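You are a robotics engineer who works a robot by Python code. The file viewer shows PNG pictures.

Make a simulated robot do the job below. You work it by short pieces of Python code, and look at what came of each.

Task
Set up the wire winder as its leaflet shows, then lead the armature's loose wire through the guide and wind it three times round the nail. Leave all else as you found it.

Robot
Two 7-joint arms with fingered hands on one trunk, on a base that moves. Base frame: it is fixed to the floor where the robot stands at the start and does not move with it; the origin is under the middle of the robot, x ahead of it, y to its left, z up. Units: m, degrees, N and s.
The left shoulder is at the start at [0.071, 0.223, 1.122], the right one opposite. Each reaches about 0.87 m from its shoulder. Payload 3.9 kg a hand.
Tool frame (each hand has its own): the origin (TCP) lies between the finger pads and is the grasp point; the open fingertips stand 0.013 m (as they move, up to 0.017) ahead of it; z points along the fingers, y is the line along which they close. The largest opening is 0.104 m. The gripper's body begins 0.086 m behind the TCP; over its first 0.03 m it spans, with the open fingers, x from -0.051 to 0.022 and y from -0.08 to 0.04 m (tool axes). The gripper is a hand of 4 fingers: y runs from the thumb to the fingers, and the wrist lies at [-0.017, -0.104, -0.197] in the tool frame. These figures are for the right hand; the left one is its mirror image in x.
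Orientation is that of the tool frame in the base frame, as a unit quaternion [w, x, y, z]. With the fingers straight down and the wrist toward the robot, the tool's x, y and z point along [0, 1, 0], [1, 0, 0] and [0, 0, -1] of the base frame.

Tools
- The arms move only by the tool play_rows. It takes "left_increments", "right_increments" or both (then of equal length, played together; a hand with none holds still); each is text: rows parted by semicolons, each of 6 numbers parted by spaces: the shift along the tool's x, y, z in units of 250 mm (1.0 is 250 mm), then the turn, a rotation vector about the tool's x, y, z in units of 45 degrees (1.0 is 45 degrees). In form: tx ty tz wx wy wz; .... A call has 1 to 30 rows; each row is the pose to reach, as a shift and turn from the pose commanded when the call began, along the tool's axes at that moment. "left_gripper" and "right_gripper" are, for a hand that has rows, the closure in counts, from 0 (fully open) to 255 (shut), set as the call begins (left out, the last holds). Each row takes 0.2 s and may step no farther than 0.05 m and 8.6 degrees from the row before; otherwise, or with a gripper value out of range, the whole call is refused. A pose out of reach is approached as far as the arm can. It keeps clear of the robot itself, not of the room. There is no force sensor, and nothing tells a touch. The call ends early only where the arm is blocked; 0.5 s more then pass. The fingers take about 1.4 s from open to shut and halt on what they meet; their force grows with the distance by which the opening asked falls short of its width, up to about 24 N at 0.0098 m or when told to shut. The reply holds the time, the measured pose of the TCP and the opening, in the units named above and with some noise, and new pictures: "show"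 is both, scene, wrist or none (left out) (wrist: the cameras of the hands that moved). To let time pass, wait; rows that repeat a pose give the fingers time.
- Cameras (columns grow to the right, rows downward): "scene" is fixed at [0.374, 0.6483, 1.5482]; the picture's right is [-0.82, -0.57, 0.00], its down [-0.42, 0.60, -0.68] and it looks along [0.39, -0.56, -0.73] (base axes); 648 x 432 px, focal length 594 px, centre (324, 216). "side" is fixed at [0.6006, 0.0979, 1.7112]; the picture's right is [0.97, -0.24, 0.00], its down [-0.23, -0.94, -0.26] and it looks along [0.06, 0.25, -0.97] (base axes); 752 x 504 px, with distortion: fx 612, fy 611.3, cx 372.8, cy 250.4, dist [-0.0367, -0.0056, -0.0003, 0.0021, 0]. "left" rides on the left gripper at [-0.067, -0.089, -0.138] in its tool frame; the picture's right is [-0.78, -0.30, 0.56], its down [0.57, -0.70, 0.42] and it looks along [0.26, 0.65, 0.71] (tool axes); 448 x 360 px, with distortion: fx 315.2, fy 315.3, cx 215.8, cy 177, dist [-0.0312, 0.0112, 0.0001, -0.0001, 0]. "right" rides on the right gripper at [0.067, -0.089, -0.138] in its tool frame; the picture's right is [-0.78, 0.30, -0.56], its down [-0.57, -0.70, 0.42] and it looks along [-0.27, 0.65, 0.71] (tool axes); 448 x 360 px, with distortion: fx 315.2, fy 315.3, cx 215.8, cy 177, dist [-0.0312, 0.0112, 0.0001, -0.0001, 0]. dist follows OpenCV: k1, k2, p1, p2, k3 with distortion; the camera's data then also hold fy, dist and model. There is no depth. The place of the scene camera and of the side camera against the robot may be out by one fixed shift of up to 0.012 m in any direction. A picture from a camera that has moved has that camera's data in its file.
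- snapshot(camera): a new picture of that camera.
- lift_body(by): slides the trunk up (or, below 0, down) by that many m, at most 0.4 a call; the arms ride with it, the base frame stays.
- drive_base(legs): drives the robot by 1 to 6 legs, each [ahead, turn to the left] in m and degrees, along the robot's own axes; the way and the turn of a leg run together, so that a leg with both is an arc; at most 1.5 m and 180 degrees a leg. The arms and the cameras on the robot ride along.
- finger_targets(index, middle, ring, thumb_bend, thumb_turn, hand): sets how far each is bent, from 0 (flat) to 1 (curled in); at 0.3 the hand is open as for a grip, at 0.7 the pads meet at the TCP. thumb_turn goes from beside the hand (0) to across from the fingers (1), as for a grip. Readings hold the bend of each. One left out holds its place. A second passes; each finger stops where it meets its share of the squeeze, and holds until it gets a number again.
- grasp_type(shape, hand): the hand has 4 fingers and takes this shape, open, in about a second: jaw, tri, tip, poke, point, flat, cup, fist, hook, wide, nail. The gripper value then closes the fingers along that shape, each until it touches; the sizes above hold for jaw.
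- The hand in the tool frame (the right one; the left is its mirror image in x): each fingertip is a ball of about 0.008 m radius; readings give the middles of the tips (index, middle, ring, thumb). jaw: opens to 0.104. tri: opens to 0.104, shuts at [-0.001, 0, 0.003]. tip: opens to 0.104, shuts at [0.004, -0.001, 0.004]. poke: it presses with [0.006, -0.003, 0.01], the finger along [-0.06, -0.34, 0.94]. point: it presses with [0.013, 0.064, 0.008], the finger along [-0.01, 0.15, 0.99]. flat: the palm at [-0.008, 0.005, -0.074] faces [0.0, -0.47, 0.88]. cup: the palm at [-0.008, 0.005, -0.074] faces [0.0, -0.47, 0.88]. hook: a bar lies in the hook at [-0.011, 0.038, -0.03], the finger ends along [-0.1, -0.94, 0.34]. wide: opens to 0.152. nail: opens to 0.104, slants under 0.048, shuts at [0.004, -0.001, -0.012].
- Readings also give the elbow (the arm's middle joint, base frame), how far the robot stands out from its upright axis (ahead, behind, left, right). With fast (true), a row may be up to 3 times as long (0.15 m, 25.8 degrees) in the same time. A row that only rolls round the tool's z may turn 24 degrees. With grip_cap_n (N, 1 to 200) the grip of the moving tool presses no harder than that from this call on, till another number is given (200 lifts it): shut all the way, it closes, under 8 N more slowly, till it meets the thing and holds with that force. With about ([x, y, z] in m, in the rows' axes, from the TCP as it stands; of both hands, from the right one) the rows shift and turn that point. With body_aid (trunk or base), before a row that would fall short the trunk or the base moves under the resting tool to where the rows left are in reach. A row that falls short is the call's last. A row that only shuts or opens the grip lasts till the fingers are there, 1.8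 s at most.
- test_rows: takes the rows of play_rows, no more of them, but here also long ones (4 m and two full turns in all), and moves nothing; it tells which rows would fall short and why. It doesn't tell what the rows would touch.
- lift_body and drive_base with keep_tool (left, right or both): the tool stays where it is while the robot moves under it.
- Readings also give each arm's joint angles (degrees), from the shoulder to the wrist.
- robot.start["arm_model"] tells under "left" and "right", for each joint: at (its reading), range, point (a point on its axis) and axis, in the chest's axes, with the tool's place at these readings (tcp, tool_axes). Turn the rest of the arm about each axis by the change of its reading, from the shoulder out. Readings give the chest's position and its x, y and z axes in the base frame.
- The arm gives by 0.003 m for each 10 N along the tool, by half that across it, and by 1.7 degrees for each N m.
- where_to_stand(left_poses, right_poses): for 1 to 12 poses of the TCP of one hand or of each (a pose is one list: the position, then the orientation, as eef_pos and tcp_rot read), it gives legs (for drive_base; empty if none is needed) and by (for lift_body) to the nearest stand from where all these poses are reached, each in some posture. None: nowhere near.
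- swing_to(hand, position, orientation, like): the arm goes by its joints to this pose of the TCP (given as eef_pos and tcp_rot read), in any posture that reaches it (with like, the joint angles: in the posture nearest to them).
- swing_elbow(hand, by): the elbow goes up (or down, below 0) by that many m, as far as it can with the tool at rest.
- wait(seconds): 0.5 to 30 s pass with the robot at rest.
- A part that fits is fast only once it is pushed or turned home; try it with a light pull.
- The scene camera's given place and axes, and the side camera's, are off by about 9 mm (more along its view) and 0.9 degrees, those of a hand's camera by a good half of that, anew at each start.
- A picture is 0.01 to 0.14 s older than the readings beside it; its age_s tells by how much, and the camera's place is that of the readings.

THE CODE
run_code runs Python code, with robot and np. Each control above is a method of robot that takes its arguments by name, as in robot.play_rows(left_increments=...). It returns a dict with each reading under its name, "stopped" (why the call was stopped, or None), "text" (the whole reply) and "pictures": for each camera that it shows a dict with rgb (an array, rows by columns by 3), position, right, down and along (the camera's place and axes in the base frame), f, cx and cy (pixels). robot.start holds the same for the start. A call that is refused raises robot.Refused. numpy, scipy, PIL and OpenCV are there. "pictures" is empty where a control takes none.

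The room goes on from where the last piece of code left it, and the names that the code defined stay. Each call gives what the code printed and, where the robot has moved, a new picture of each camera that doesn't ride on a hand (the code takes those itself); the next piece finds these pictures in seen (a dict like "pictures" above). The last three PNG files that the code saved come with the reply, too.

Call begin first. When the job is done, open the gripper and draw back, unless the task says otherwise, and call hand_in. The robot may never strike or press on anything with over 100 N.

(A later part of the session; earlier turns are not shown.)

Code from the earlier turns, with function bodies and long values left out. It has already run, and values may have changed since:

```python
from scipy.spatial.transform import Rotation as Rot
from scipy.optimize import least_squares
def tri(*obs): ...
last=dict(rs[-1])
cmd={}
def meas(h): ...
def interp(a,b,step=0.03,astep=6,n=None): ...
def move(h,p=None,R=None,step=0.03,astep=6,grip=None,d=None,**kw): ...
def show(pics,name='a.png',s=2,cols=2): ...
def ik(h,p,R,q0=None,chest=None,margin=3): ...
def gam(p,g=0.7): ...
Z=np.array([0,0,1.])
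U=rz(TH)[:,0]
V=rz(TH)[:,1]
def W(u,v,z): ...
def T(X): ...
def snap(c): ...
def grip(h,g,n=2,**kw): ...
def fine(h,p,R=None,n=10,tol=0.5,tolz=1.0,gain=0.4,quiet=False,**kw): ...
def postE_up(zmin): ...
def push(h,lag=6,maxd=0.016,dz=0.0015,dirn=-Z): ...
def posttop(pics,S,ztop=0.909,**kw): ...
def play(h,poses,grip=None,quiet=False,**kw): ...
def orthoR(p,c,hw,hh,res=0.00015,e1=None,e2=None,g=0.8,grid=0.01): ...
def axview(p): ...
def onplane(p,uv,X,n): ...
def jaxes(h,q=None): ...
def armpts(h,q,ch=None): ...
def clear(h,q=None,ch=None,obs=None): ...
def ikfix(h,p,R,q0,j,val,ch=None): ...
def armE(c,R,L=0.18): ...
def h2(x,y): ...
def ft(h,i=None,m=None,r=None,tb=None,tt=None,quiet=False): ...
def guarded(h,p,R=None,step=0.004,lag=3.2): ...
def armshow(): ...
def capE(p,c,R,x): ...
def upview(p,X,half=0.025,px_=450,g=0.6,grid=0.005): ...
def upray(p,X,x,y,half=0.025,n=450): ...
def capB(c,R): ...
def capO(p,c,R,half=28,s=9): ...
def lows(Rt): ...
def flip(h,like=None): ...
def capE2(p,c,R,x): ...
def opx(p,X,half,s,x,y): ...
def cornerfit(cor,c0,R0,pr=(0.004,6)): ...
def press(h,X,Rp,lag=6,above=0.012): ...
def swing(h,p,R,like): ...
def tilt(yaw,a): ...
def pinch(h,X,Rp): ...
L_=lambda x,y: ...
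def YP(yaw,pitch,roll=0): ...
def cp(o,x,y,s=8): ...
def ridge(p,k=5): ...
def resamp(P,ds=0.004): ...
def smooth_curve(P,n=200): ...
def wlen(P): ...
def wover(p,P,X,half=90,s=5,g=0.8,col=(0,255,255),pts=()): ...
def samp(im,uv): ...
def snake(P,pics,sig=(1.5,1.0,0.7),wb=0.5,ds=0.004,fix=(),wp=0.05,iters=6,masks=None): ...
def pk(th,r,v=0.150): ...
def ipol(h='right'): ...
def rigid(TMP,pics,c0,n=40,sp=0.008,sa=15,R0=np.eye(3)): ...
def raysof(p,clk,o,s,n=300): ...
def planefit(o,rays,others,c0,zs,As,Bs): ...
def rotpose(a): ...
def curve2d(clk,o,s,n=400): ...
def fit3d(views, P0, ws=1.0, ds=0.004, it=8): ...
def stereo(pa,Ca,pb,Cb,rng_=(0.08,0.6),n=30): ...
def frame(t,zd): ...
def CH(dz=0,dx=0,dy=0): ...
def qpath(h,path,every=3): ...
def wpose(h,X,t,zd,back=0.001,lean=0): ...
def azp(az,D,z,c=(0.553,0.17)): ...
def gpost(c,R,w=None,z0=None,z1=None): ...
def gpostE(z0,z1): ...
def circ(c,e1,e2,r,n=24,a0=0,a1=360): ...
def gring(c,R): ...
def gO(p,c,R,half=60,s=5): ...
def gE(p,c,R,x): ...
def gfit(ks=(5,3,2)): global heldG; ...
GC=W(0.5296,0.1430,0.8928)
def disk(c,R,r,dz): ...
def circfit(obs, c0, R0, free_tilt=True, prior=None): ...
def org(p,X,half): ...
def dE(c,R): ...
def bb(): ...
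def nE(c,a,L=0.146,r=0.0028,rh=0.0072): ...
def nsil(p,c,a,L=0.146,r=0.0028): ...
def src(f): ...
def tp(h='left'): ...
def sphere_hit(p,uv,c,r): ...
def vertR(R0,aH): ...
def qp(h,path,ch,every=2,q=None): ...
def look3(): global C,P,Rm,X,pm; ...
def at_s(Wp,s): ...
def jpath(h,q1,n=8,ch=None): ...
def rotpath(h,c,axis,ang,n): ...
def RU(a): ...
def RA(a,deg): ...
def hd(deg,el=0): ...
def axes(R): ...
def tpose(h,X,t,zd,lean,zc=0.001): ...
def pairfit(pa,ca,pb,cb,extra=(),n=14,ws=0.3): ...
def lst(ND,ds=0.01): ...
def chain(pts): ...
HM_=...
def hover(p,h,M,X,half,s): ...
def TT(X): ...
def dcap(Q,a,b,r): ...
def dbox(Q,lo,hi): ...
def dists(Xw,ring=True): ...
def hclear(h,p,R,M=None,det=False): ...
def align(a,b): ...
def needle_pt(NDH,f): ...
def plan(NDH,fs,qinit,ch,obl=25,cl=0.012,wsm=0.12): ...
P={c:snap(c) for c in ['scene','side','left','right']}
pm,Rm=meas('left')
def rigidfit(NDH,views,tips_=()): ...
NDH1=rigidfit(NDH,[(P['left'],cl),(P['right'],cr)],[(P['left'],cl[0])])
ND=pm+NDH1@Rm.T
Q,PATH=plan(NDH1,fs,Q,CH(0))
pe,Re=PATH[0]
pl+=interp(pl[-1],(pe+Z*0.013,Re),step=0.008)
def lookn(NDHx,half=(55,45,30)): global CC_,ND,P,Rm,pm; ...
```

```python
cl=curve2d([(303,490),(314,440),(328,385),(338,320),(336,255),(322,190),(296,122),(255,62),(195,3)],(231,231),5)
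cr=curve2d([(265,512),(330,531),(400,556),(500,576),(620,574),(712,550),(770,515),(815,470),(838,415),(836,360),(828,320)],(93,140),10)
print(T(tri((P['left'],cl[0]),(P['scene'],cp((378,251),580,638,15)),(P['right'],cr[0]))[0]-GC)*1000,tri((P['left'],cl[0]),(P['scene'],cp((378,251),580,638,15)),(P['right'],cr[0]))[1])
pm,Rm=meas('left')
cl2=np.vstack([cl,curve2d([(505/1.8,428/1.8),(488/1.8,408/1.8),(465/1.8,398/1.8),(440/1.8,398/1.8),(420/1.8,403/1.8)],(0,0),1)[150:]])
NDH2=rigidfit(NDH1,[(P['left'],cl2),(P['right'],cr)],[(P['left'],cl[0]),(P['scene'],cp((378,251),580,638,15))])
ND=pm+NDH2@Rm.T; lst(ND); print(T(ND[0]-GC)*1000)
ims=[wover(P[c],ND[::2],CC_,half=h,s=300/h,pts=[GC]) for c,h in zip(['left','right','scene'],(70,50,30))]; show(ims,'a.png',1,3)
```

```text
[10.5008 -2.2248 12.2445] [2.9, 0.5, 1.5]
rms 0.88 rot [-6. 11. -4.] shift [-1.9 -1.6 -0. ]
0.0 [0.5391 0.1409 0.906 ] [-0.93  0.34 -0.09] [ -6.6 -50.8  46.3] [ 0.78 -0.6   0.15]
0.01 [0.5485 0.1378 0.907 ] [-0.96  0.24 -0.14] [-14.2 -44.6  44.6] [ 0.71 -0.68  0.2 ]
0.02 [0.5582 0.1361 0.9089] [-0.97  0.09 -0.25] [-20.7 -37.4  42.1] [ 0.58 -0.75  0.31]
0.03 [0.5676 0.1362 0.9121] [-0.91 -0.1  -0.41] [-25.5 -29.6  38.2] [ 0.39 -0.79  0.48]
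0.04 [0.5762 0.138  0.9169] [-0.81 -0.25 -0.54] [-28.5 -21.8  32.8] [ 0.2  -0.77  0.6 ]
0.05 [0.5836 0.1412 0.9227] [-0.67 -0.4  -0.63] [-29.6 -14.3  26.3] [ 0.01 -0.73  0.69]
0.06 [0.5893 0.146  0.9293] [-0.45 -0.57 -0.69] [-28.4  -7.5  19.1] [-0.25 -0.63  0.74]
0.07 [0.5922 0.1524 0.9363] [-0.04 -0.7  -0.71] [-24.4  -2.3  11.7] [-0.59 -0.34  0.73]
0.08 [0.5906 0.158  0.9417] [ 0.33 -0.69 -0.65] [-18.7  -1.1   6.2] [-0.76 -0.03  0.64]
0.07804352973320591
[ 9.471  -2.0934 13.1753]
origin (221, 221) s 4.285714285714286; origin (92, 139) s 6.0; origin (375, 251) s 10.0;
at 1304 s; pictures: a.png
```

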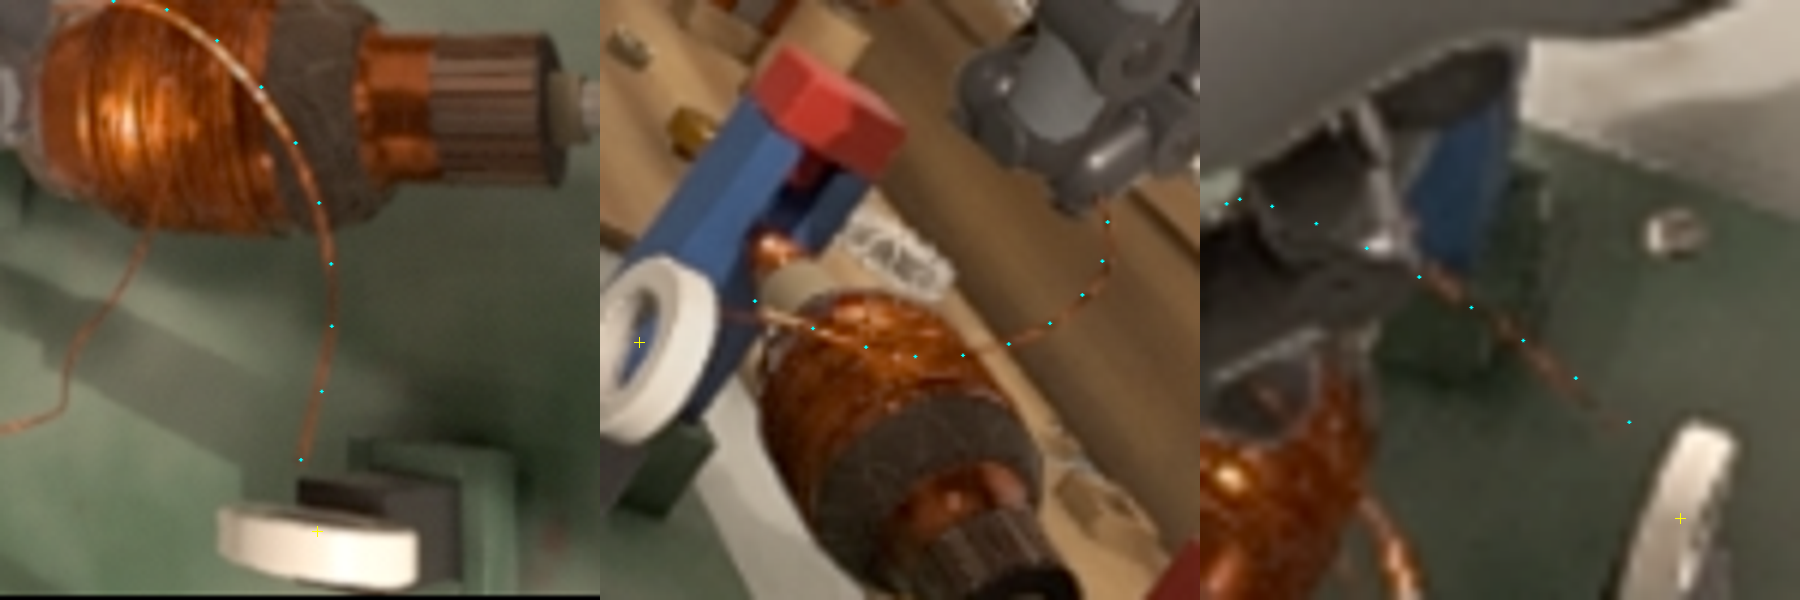

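```python
def plan2(NDH,fs,Rref,obl=25,cl=0.011,wz=0.12,wo=0.04,wsm=0.25,ncl=0.004):
    NP=[needle_pt(NDH,f) for f in fs]; Mx=HM_[::2]; n=len(fs)
    def pose(w,k):
        R=Rot.from_rotvec(np.radians(w)).as_matrix()@Rref; return GC-R@NP[k][0],R
    def f(z):
        r=[]; Wv=z.reshape(n,3)
        for k in range(n):
            p,R=pose(Wv[k],k); ang=np.degrees(np.arccos(np.clip(-(R@NP[k][1])@U,-1,1))); lim=obl if fs[k]<0.012 else obl+15
            r+=[max(0,ang-lim)*0.8,ang*0.03,Wv[k][2]*wz,Wv[k][0]*wo,Wv[k][1]*wo]
            r+=[max(0,cl-(v-Mx[:,3]).min())*1000 for v in dists(p+Mx[:,:3]@R.T).values()]
            r+=[max(0,ncl-v.min())*2000 for v in dists(p+NDH@R.T,ring=False).values()]
        return np.r_[r,np.diff(np.vstack([np.zeros(3),Wv]),axis=0).ravel()*wsm]
    s=least_squares(f,np.zeros(3*n)+1e-3,diff_step=None,max_nfev=60); Wv=s.x.reshape(n,3); out=[]; q=np.array(last['left_joint angles'])
    for k in range(n):
        p,R=pose(Wv[k],k); d=T(R@NP[k][1]); q,e=ik('left',p,R,q); out.append((p,R))
        print(fs[k],q.round(0).astype(int).tolist(),T(p).round(3),T(Wv[k]).round(0),'hd/el',round(np.degrees(np.arctan2(d[1],d[0]))%360),round(np.degrees(np.arcsin(d[2]))),hclear('left',p,R,det=True),'ndl',round(min(v.min() for v in dists(p+NDH@R.T,ring=False).values())*1000))
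    return out
fs=[-0.011,0,0.01,0.02,0.03,0.04,0.05,0.06,0.068]
PATH=plan2(NDH2,fs,Rm)
```

```text
-0.011 [27, 50, -48, 108, 20, -91, 91] [0.584 0.171 0.936] [ 3.  2. -0.] hd/el 159 -3 {'arm': 16, 'post': 45, 'nail': 63, 'guide': 53, 'plate': 98} ndl 4
0 [27, 49, -50, 108, 20, -94, 90] [0.575 0.172 0.936] [ 6.  3. -1.] hd/el 159 0 {'arm': 16, 'post': 45, 'nail': 56, 'guide': 47, 'plate': 97} ndl 6
0.01 [29, 49, -52, 108, 20, -97, 88] [0.568 0.172 0.936] [ 9.  5. -2.] hd/el 163 -1 {'arm': 18, 'post': 46, 'nail': 50, 'guide': 42, 'plate': 97} ndl 10
0.02 [30, 48, -53, 107, 20, -100, 86] [0.561 0.171 0.936] [12.  7. -4.] hd/el 169 -5 {'arm': 20, 'post': 48, 'nail': 44, 'guide': 37, 'plate': 96} ndl 15
0.03 [32, 47, -55, 107, 21, -102, 83] [0.554 0.169 0.934] [16. 10. -6.] hd/el 174 -14 {'arm': 22, 'post': 52, 'nail': 38, 'guide': 31, 'plate': 90} ndl 20
0.04 [34, 46, -58, 105, 22, -104, 79] [0.549 0.165 0.931] [ 19.  13. -11.] hd/el 176 -22 {'arm': 21, 'post': 55, 'nail': 32, 'guide': 25, 'plate': 85} ndl 25
0.05 [36, 45, -61, 104, 23, -104, 72] [0.545 0.162 0.927] [ 23.  17. -17.] hd/el 176 -27 {'arm': 17, 'post': 55, 'nail': 26, 'guide': 17, 'plate': 78} ndl 30
0.06 [39, 45, -64, 102, 25, -102, 62] [0.543 0.158 0.921] [ 27.  21. -28.] hd/el 175 -34 {'arm': 11, 'post': 36, 'nail': 21, 'guide': 10, 'plate': 70} ndl 34
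0.068 [41, 45, -68, 102, 28, -98, 48] [0.544 0.154 0.915] [ 32.  27. -44.] hd/el 172 -42 {'arm': 8, 'post': 12, 'nail': 18, 'guide': 5, 'plate': 64} ndl 35
at 1304 s; pictures: none, as the robot has not moved
```

```python
fine('left',PATH[0][0],PATH[0][1],n=3,step=0.005,astep=2)
def lookn(NDHx,half=(50,40,24),cams=('left','right','scene'),ctr=None):
    global P,pm,Rm,ND,CC_
    P={c:snap(c) for c in ['scene','side','left','right']}
    pm,Rm=meas('left'); ND=pm+NDHx@Rm.T; CC_=GC+U*0.008 if ctr is None else ctr
    ims=[wover(P[c],ND[::2],CC_,half=h,s=300/h,pts=[GC]) for c,h in zip(cams,half)]
    show(ims,'a.png',1,3); print('tip-GC',(T(ND[0]-GC)*1000).round(1))
lookn(NDH2)
```

```text
left uvz [0.5835 0.1705 0.9371] off [-0.7  0.   1.2] [ 0.13  0.08 -0.07] w 0.0 it 2
origin (238, 283) s 6.0; origin (66, 159) s 7.5; origin (393, 276) s 12.5; tip-GC [ 9.5 -3.7  1.7]
at 1307 s; pictures: scene, side, a.png
```

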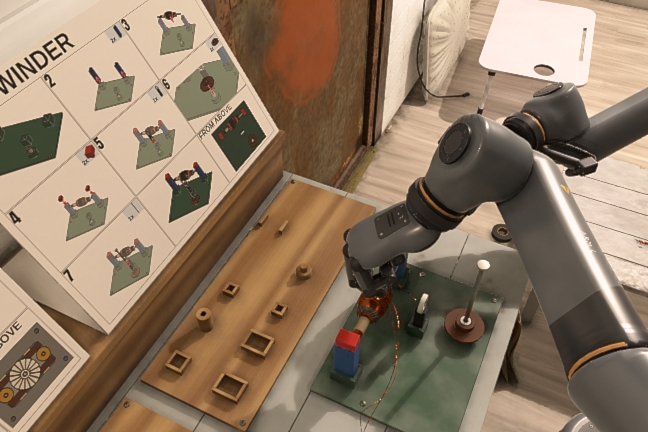

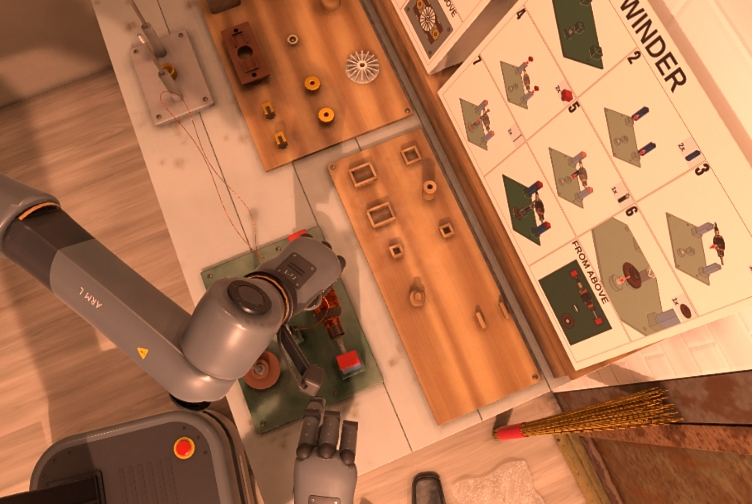

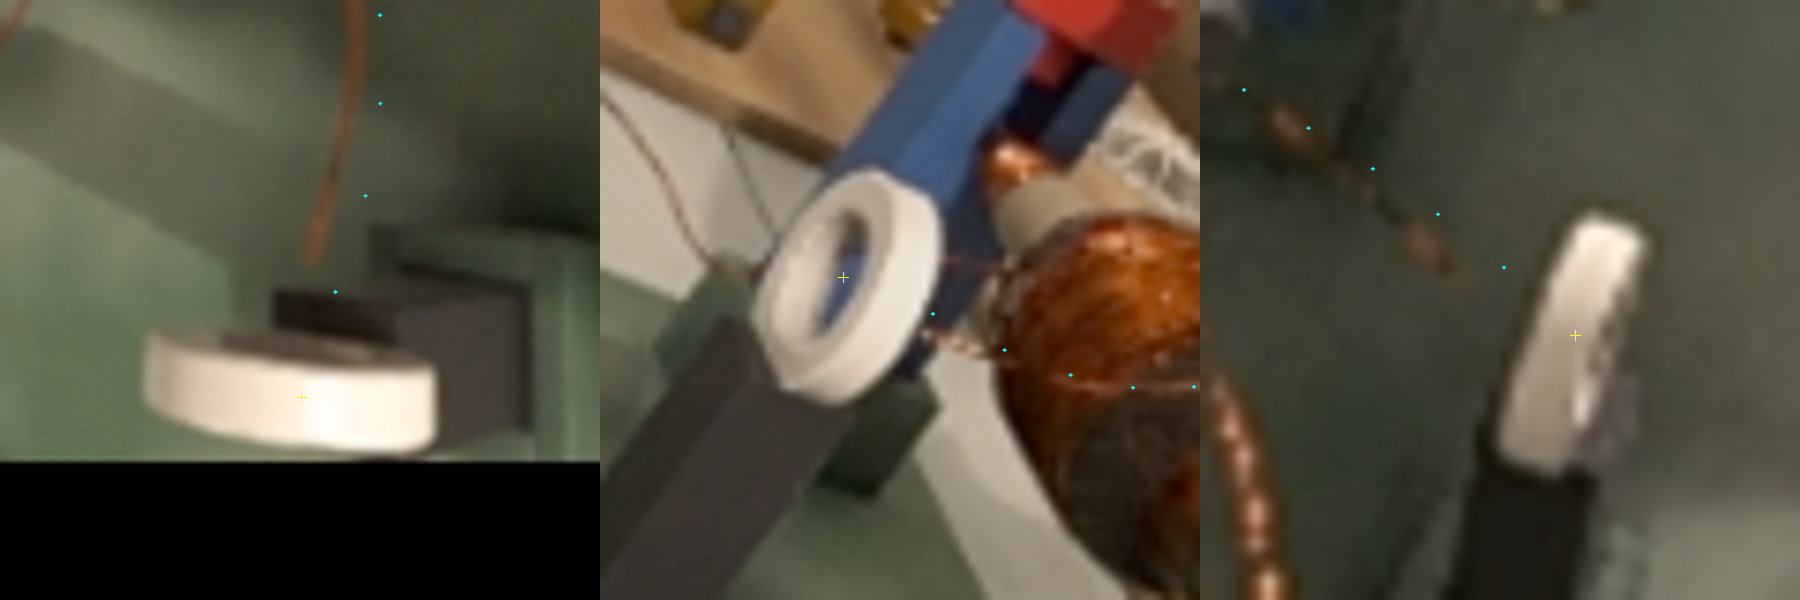

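```python
dv=W(0.002,0.0014,-0.0023)-W(0,0,0)
pm,Rm=meas('left'); NDH3=NDH2+np.outer(np.linspace(1,0,len(NDH2)),Rm.T@dv)
R0=cmd['left'][1]
def feedpose(NDHx,f,R,off=(0,0,0)):
    x,t=needle_pt(NDHx,f); return GC+W(*off)-W(0,0,0)-R@x,R
e0=meas('left')[0]-cmd['left'][0]
for f in (-0.005,0.0,0.005,0.011):
    p,R=feedpose(NDH3,f,R0); print(f,round(min(v.min() for v in dists(p+NDH3@R.T,ring=False).values())*1000),end=' ')
    move('left',p-Z*0.0012,R,step=0.004)
lookn(NDH3)
```

```text
-0.005 7 left uvz [0.5757 0.1707 0.9394] err mm [-0.8 -0.6  2.5] deg [-0.  -0.1 -0.3] w 0.0
0.0 9 left uvz [0.5714 0.171  0.9378] err mm [-0.5 -2.1  1.3] deg [ 0.1 -0.1 -0. ] w 0.0
0.005 11 left uvz [0.5664 0.1745 0.9384] err mm [-0.8 -0.5  2.2] deg [ 0.1 -0.1 -0. ] w 0.0
0.011 14 left uvz [0.5609 0.1772 0.9387] err mm [-0.7  0.5  3.2] deg [ 0.1 -0.1 -0. ] w 0.0
origin (245, 239) s 6.0; origin (66, 159) s 7.5; origin (393, 276) s 12.5; tip-GC [-10.9   4.2   0.8]
at 1311 s; pictures: scene, side, a.png
```

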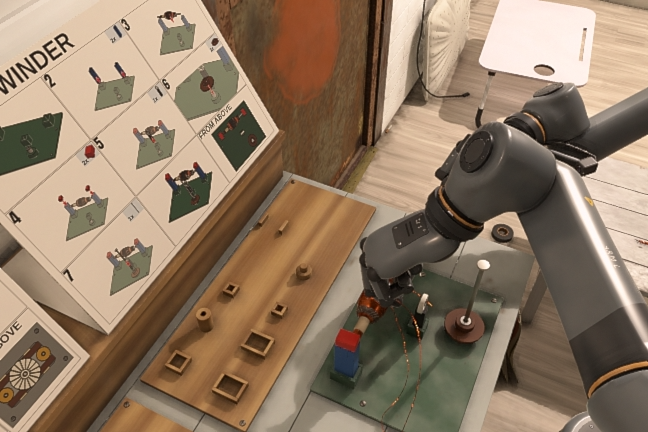

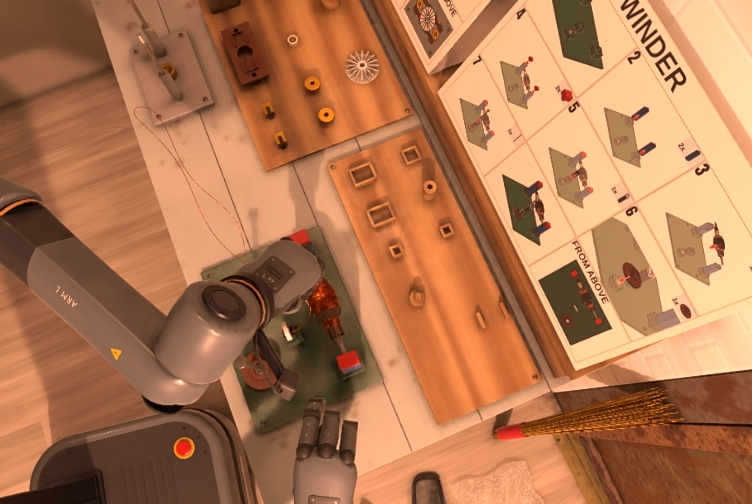

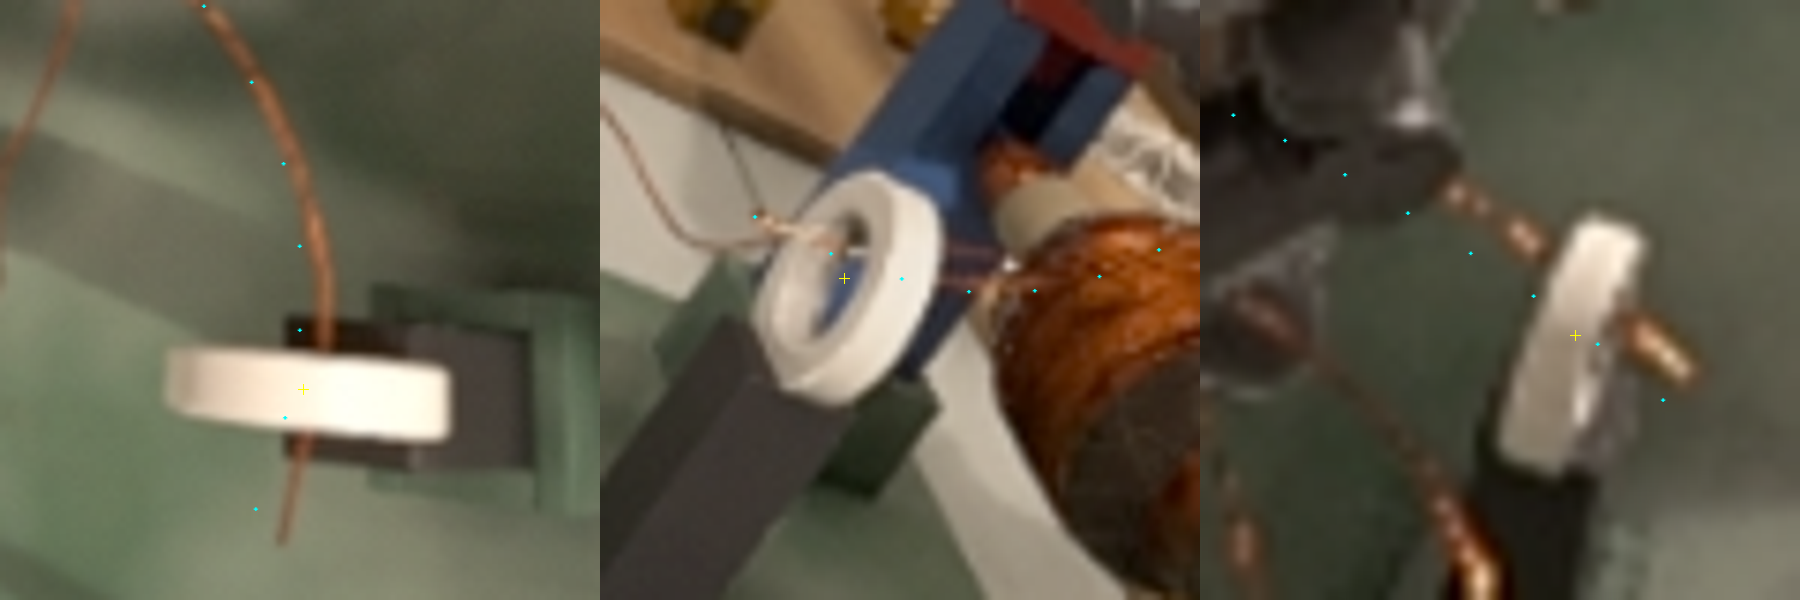

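```python
def plan3(NDH,fs,Rref,obl=38,cl=0.010,wz=0.08,wu=0.5,wo=0.04,wsm=0.25,ncl=0.004,offmax=0.003):
    NP=[needle_pt(NDH,f) for f in fs]; Mx=HM_[::2]; n=len(fs)
    def pose(w,k):
        R=Rot.from_rotvec(np.radians(U*w[0]+V*w[1]+Z*w[2])).as_matrix()@Rref; return GC+(V*w[3]+Z*w[4])*0.001-R@NP[k][0],R
    def f(z):
        r=[]; Wv=z.reshape(n,5)
        for k in range(n):
            p,R=pose(Wv[k],k); ang=np.degrees(np.arccos(np.clip(-(R@NP[k][1])@U,-1,1)))
            r+=[max(0,ang-obl)*0.8,ang*0.03,Wv[k][2]*wz,max(0,Wv[k][0])*wu,Wv[k][0]*wo,Wv[k][1]*wo,Wv[k][3]*1.0,Wv[k][4]*1.0]
            r+=[max(0,cl-(v-Mx[:,3]).min())*1500 for v in dists(p+Mx[:,:3]@R.T).values()]
            r+=[max(0,ncl-v.min())*2000 for v in dists(p+NDH@R.T,ring=False).values()]
        return np.r_[r,np.diff(np.vstack([np.zeros(3),Wv[:,:3]]),axis=0).ravel()*wsm]
    s=least_squares(f,np.zeros(5*n)+1e-3,max_nfev=60); Wv=s.x.reshape(n,5); out=[]; q=np.array(last['left_joint angles'])
    for k in range(n):
        p,R=pose(Wv[k],k); d=T(R@NP[k][1]); q,e=ik('left',p,R,q); out.append((p,R))
        print(fs[k],q.round(0).astype(int).tolist(),T(p).round(3),Wv[k].round(0),'hd/el',round(np.degrees(np.arctan2(d[1],d[0]))%360),round(np.degrees(np.arcsin(d[2]))),hclear('left',p,R,det=True),'tip',(T(p+R@NDH[0]-GC)*1000).round(0))
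    return out
pm,Rm=meas('left')
PATH=plan3(NDH2,[0.02,0.03,0.04,0.05,0.06,0.068],Rm)
```

```text
0.02 [24, 53, -48, 112, 21, -90, 88] [0.559 0.177 0.932] [-0.  2. -4.  0.  0.] hd/el 170 -10 {'arm': 19, 'post': 38, 'nail': 46, 'guide': 36, 'plate': 94} tip [-19.   6.  -1.]
0.03 [24, 55, -49, 113, 24, -88, 84] [0.554 0.176 0.929] [-0.  5. -9. -0.  0.] hd/el 176 -18 {'arm': 19, 'post': 39, 'nail': 42, 'guide': 31, 'plate': 88} tip [-28.  10.  -3.]
0.04 [24, 56, -49, 113, 26, -85, 78] [0.549 0.174 0.924] [ -0.   7. -15.  -0.  -0.] hd/el 180 -25 {'arm': 17, 'post': 38, 'nail': 38, 'guide': 25, 'plate': 81} tip [-36.  13.  -5.]
0.05 [24, 57, -50, 114, 29, -81, 72] [0.545 0.172 0.919] [  0.   9. -22.  -0.   0.] hd/el 184 -31 {'arm': 14, 'post': 37, 'nail': 34, 'guide': 17, 'plate': 74} tip [-43.  18.  -9.]
0.06 [25, 58, -51, 113, 32, -77, 62] [0.542 0.169 0.913] [  0.  11. -32.   0.   0.] hd/el 191 -35 {'arm': 10, 'post': 39, 'nail': 32, 'guide': 10, 'plate': 67} tip [-48.  25. -12.]
0.068 [29, 59, -52, 111, 40, -75, 47] [0.543 0.167 0.913] [  2.  17. -45.   3.   5.] hd/el 198 -39 {'arm': 9, 'post': 44, 'nail': 36, 'guide': 7, 'plate': 65} tip [-49.  38.  -7.]
at 1311 s; pictures: none, as the robot has not moved
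```

```python
pl=[]; cur=cmd['left']
for p,R in PATH[:3]:
    pl+=interp(cur,(p-Z*0.0015,R),step=0.004,astep=2.5); cur=pl[-1]
play('left',pl); print(last['left_joint angles'],tp())
lookn(NDH2,(70,60,36),ctr=GC-U*0.005)
```

```text
left uvz [0.5487 0.1739 0.9239] err mm [-0.3 -0.6  1.1] deg [ 0.1 -0.2 -0. ] w 0.0
[23.6, 55.5, -48.8, 113.7, 25.6, -85.4, 78.4] [[-6.9, 4.5, 3.4], [10.1, -0.6, 2.8], [0.1, -1.5, 3.1]]
origin (223, 195) s 4.285714285714286; origin (33, 133) s 5.0; origin (390, 268) s 8.333333333333334; tip-GC [-36.3  12.7  -6. ]
at 1313 s; pictures: scene, side, a.png
```

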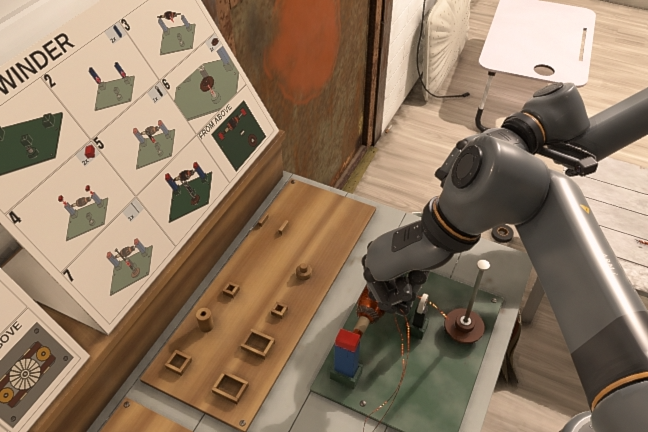

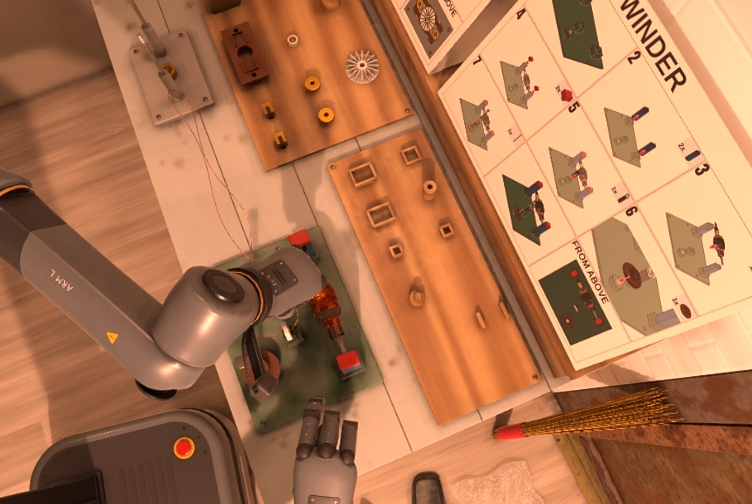

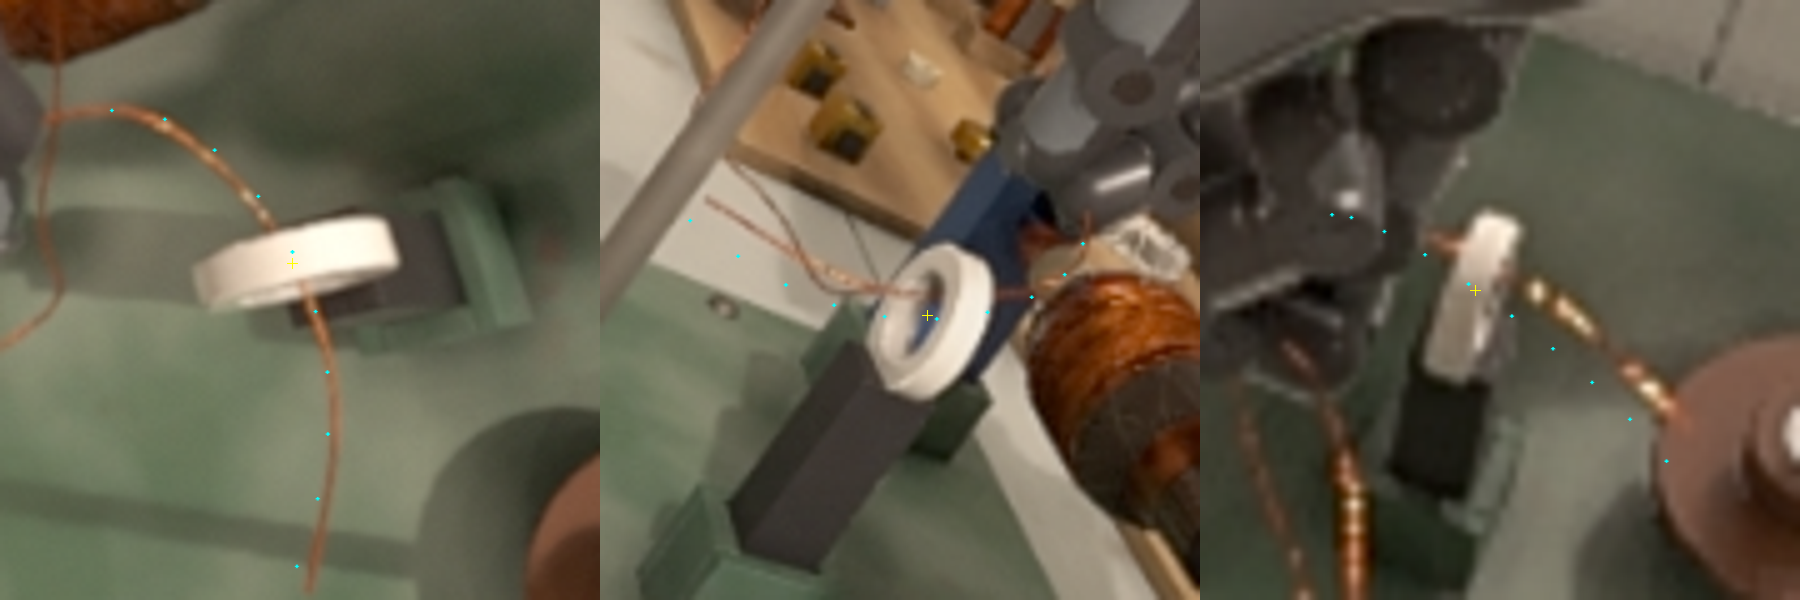

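```python
pl=[]; cur=cmd['left']
for p,R in PATH[3:5]:
    pl+=interp(cur,(p-Z*0.003,R),step=0.004,astep=2.5); cur=pl[-1]
print([round(hclear('left',p+Z*0.001,R)*1000) for p,R in pl])
play('left',pl); print(last['left_joint angles'],tp())
lookn(NDH2,(80,70,40),ctr=GC-U*0.012+V*0.01)
show([gam(P['left'],0.8),gam(P['right'],0.8)],'b.png',1.8,2)
```

```text
[16, 15, 13, 12, 12, 11, 10, 9, 8]
left uvz [0.5419 0.168  0.9125] err mm [-0.5 -0.9  2.4] deg [-0.2 -0.3 -0.3] w 0.0
[25.1, 58.8, -51.2, 113.5, 32.0, -76.4, 62.9] [[-6.9, 4.5, 3.4], [10.1, -0.6, 2.8], [0.1, -1.5, 3.1]]
origin (189, 178) s 3.75; origin (13, 114) s 4.285714285714286; origin (389, 272) s 7.5; tip-GC [-48.6  24.5 -12.8]
at 1315 s; pictures: scene, side, a.png, b.png
```

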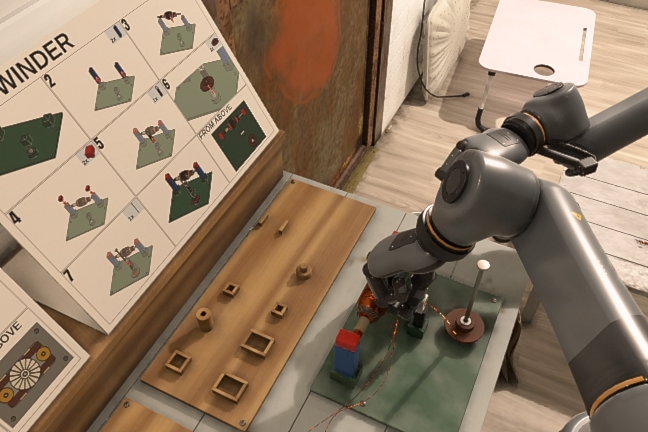

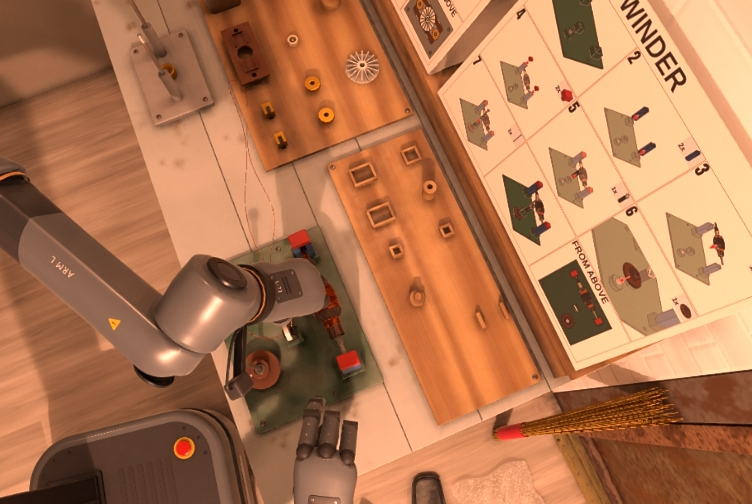

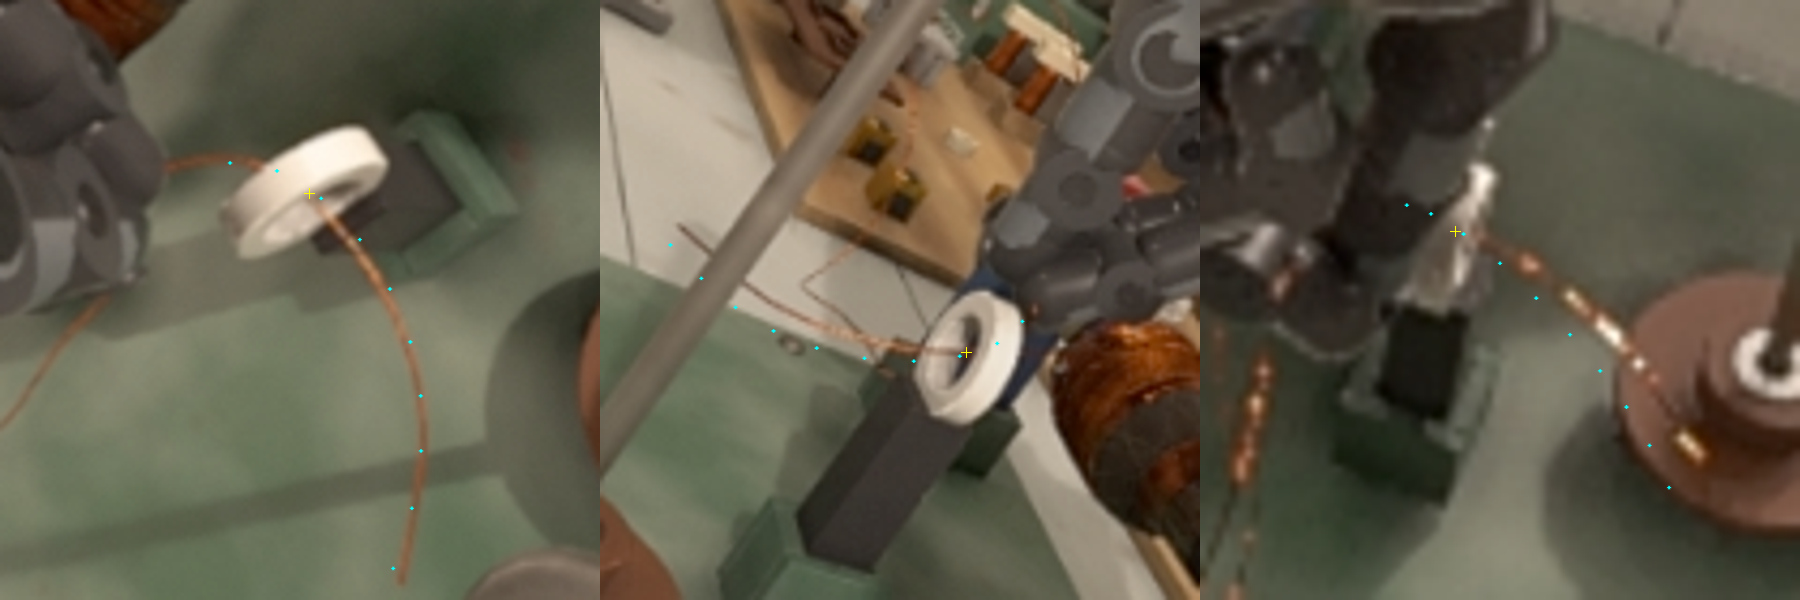

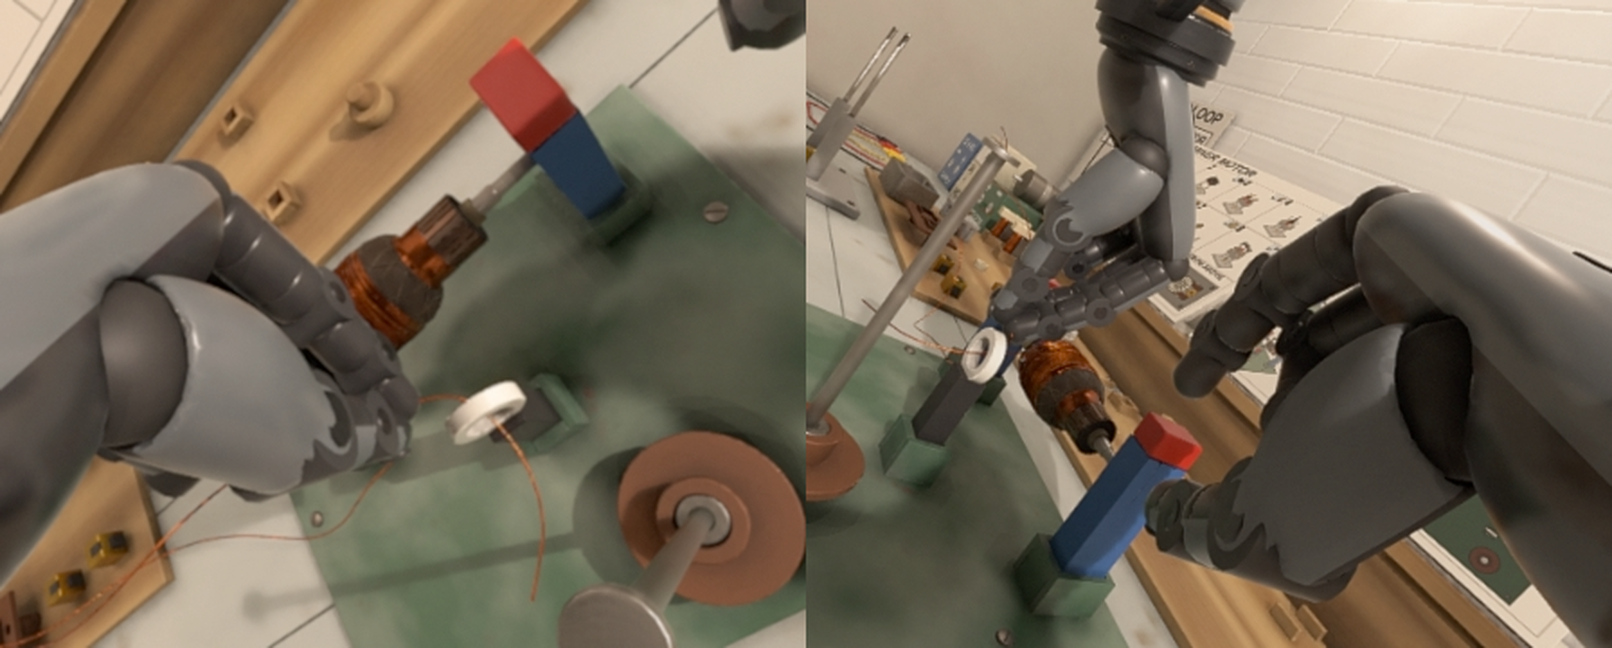

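```python
X,e=tri((P['side'],(233,88)),(P['right'],(109.3,72))); print('apex',T(X),e)
p0,R0=cmd['left']
R1=RA(Z,10)@RA(V,-4)@RA(U,-4)@R0; p1=p0+W(0.0,0.001,0.001)-W(0,0,0)
print(hclear('left',p1+Z*0.002,R1,det=True))
play('left',interp(cmd['left'],(p1,R1),astep=2))
lookn(NDH2,(80,70,40),ctr=GC-U*0.012+V*0.01)
show([gam(P['left'],0.8),gam(P['right'],0.8)],'b.png',1.8,2)
```

```text
apex [0.583  0.4562 0.9819] [0.8, 0.6]
{'arm': 12, 'post': 32, 'nail': 30, 'guide': 12, 'plate': 68}
left uvz [0.5421 0.1703 0.9127] err mm [-0.4  0.4  1.6] deg [-0.2 -0.1 -0.3] w 0.0
origin (184, 188) s 3.75; origin (13, 114) s 4.285714285714286; origin (389, 272) s 7.5; tip-GC [-44.8  14.3 -16.4]
at 1317 s; pictures: scene, side, a.png, b.png
```

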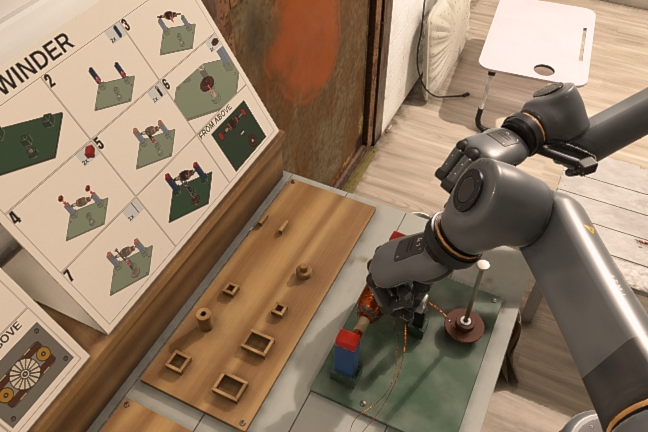

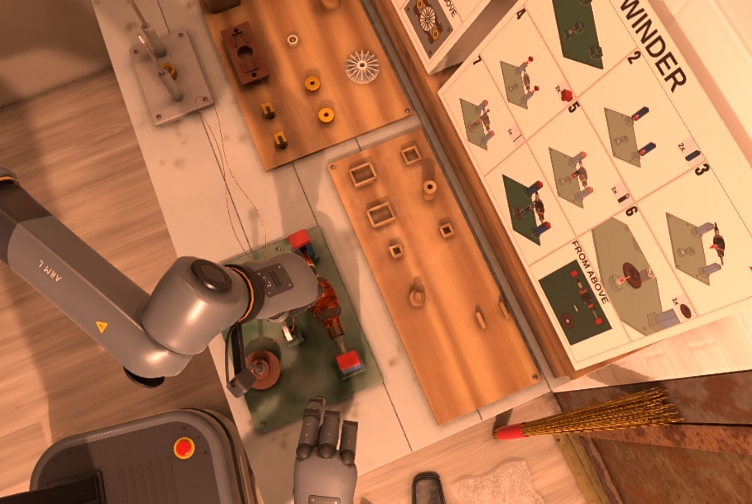

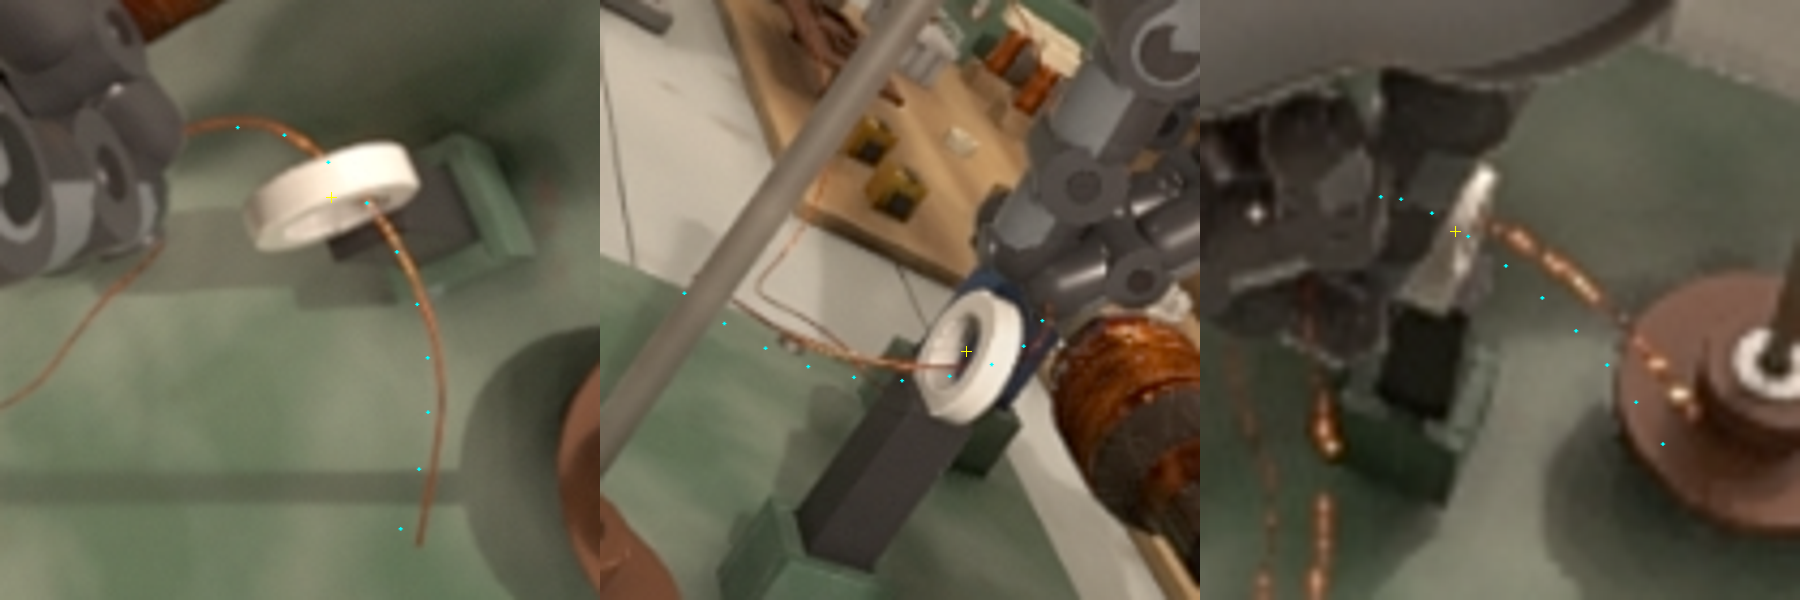

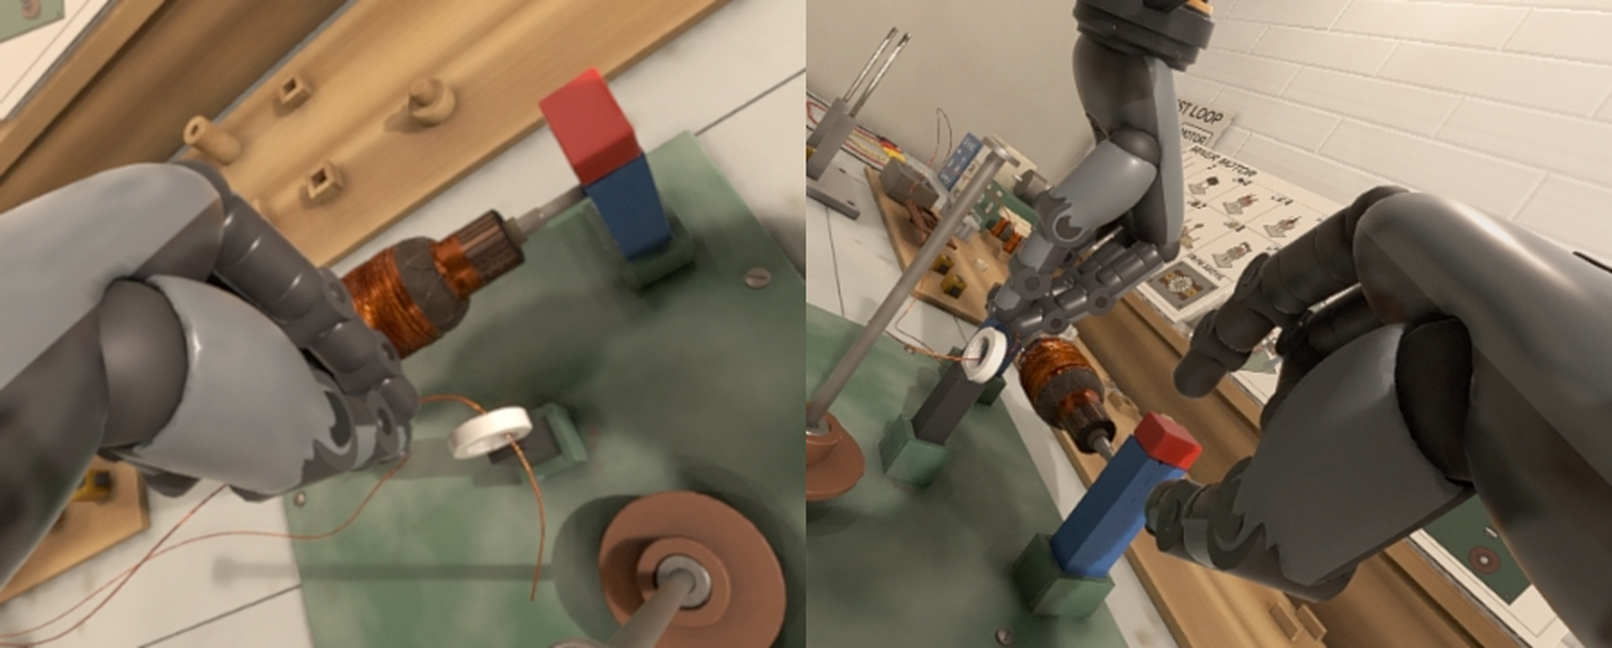

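```python
grip('left',232,4); print(tp())
Pa={c:snap(c) for c in ['left','right']}
lookn(NDH2,(80,70,40),ctr=GC-U*0.012+V*0.01)
show([gam(P['left'],0.8),gam(P['right'],0.8)],'b.png',1.8,2)
```

```text
[[-8.4, 13.1, 4.1], [11.9, 12.5, 3.9], [0.4, -13.0, 3.3]]
origin (184, 188) s 3.75; origin (13, 114) s 4.285714285714286; origin (389, 272) s 7.5; tip-GC [-44.9  14.1 -16.3]
at 1319 s; pictures: scene, side, a.png, b.png
```

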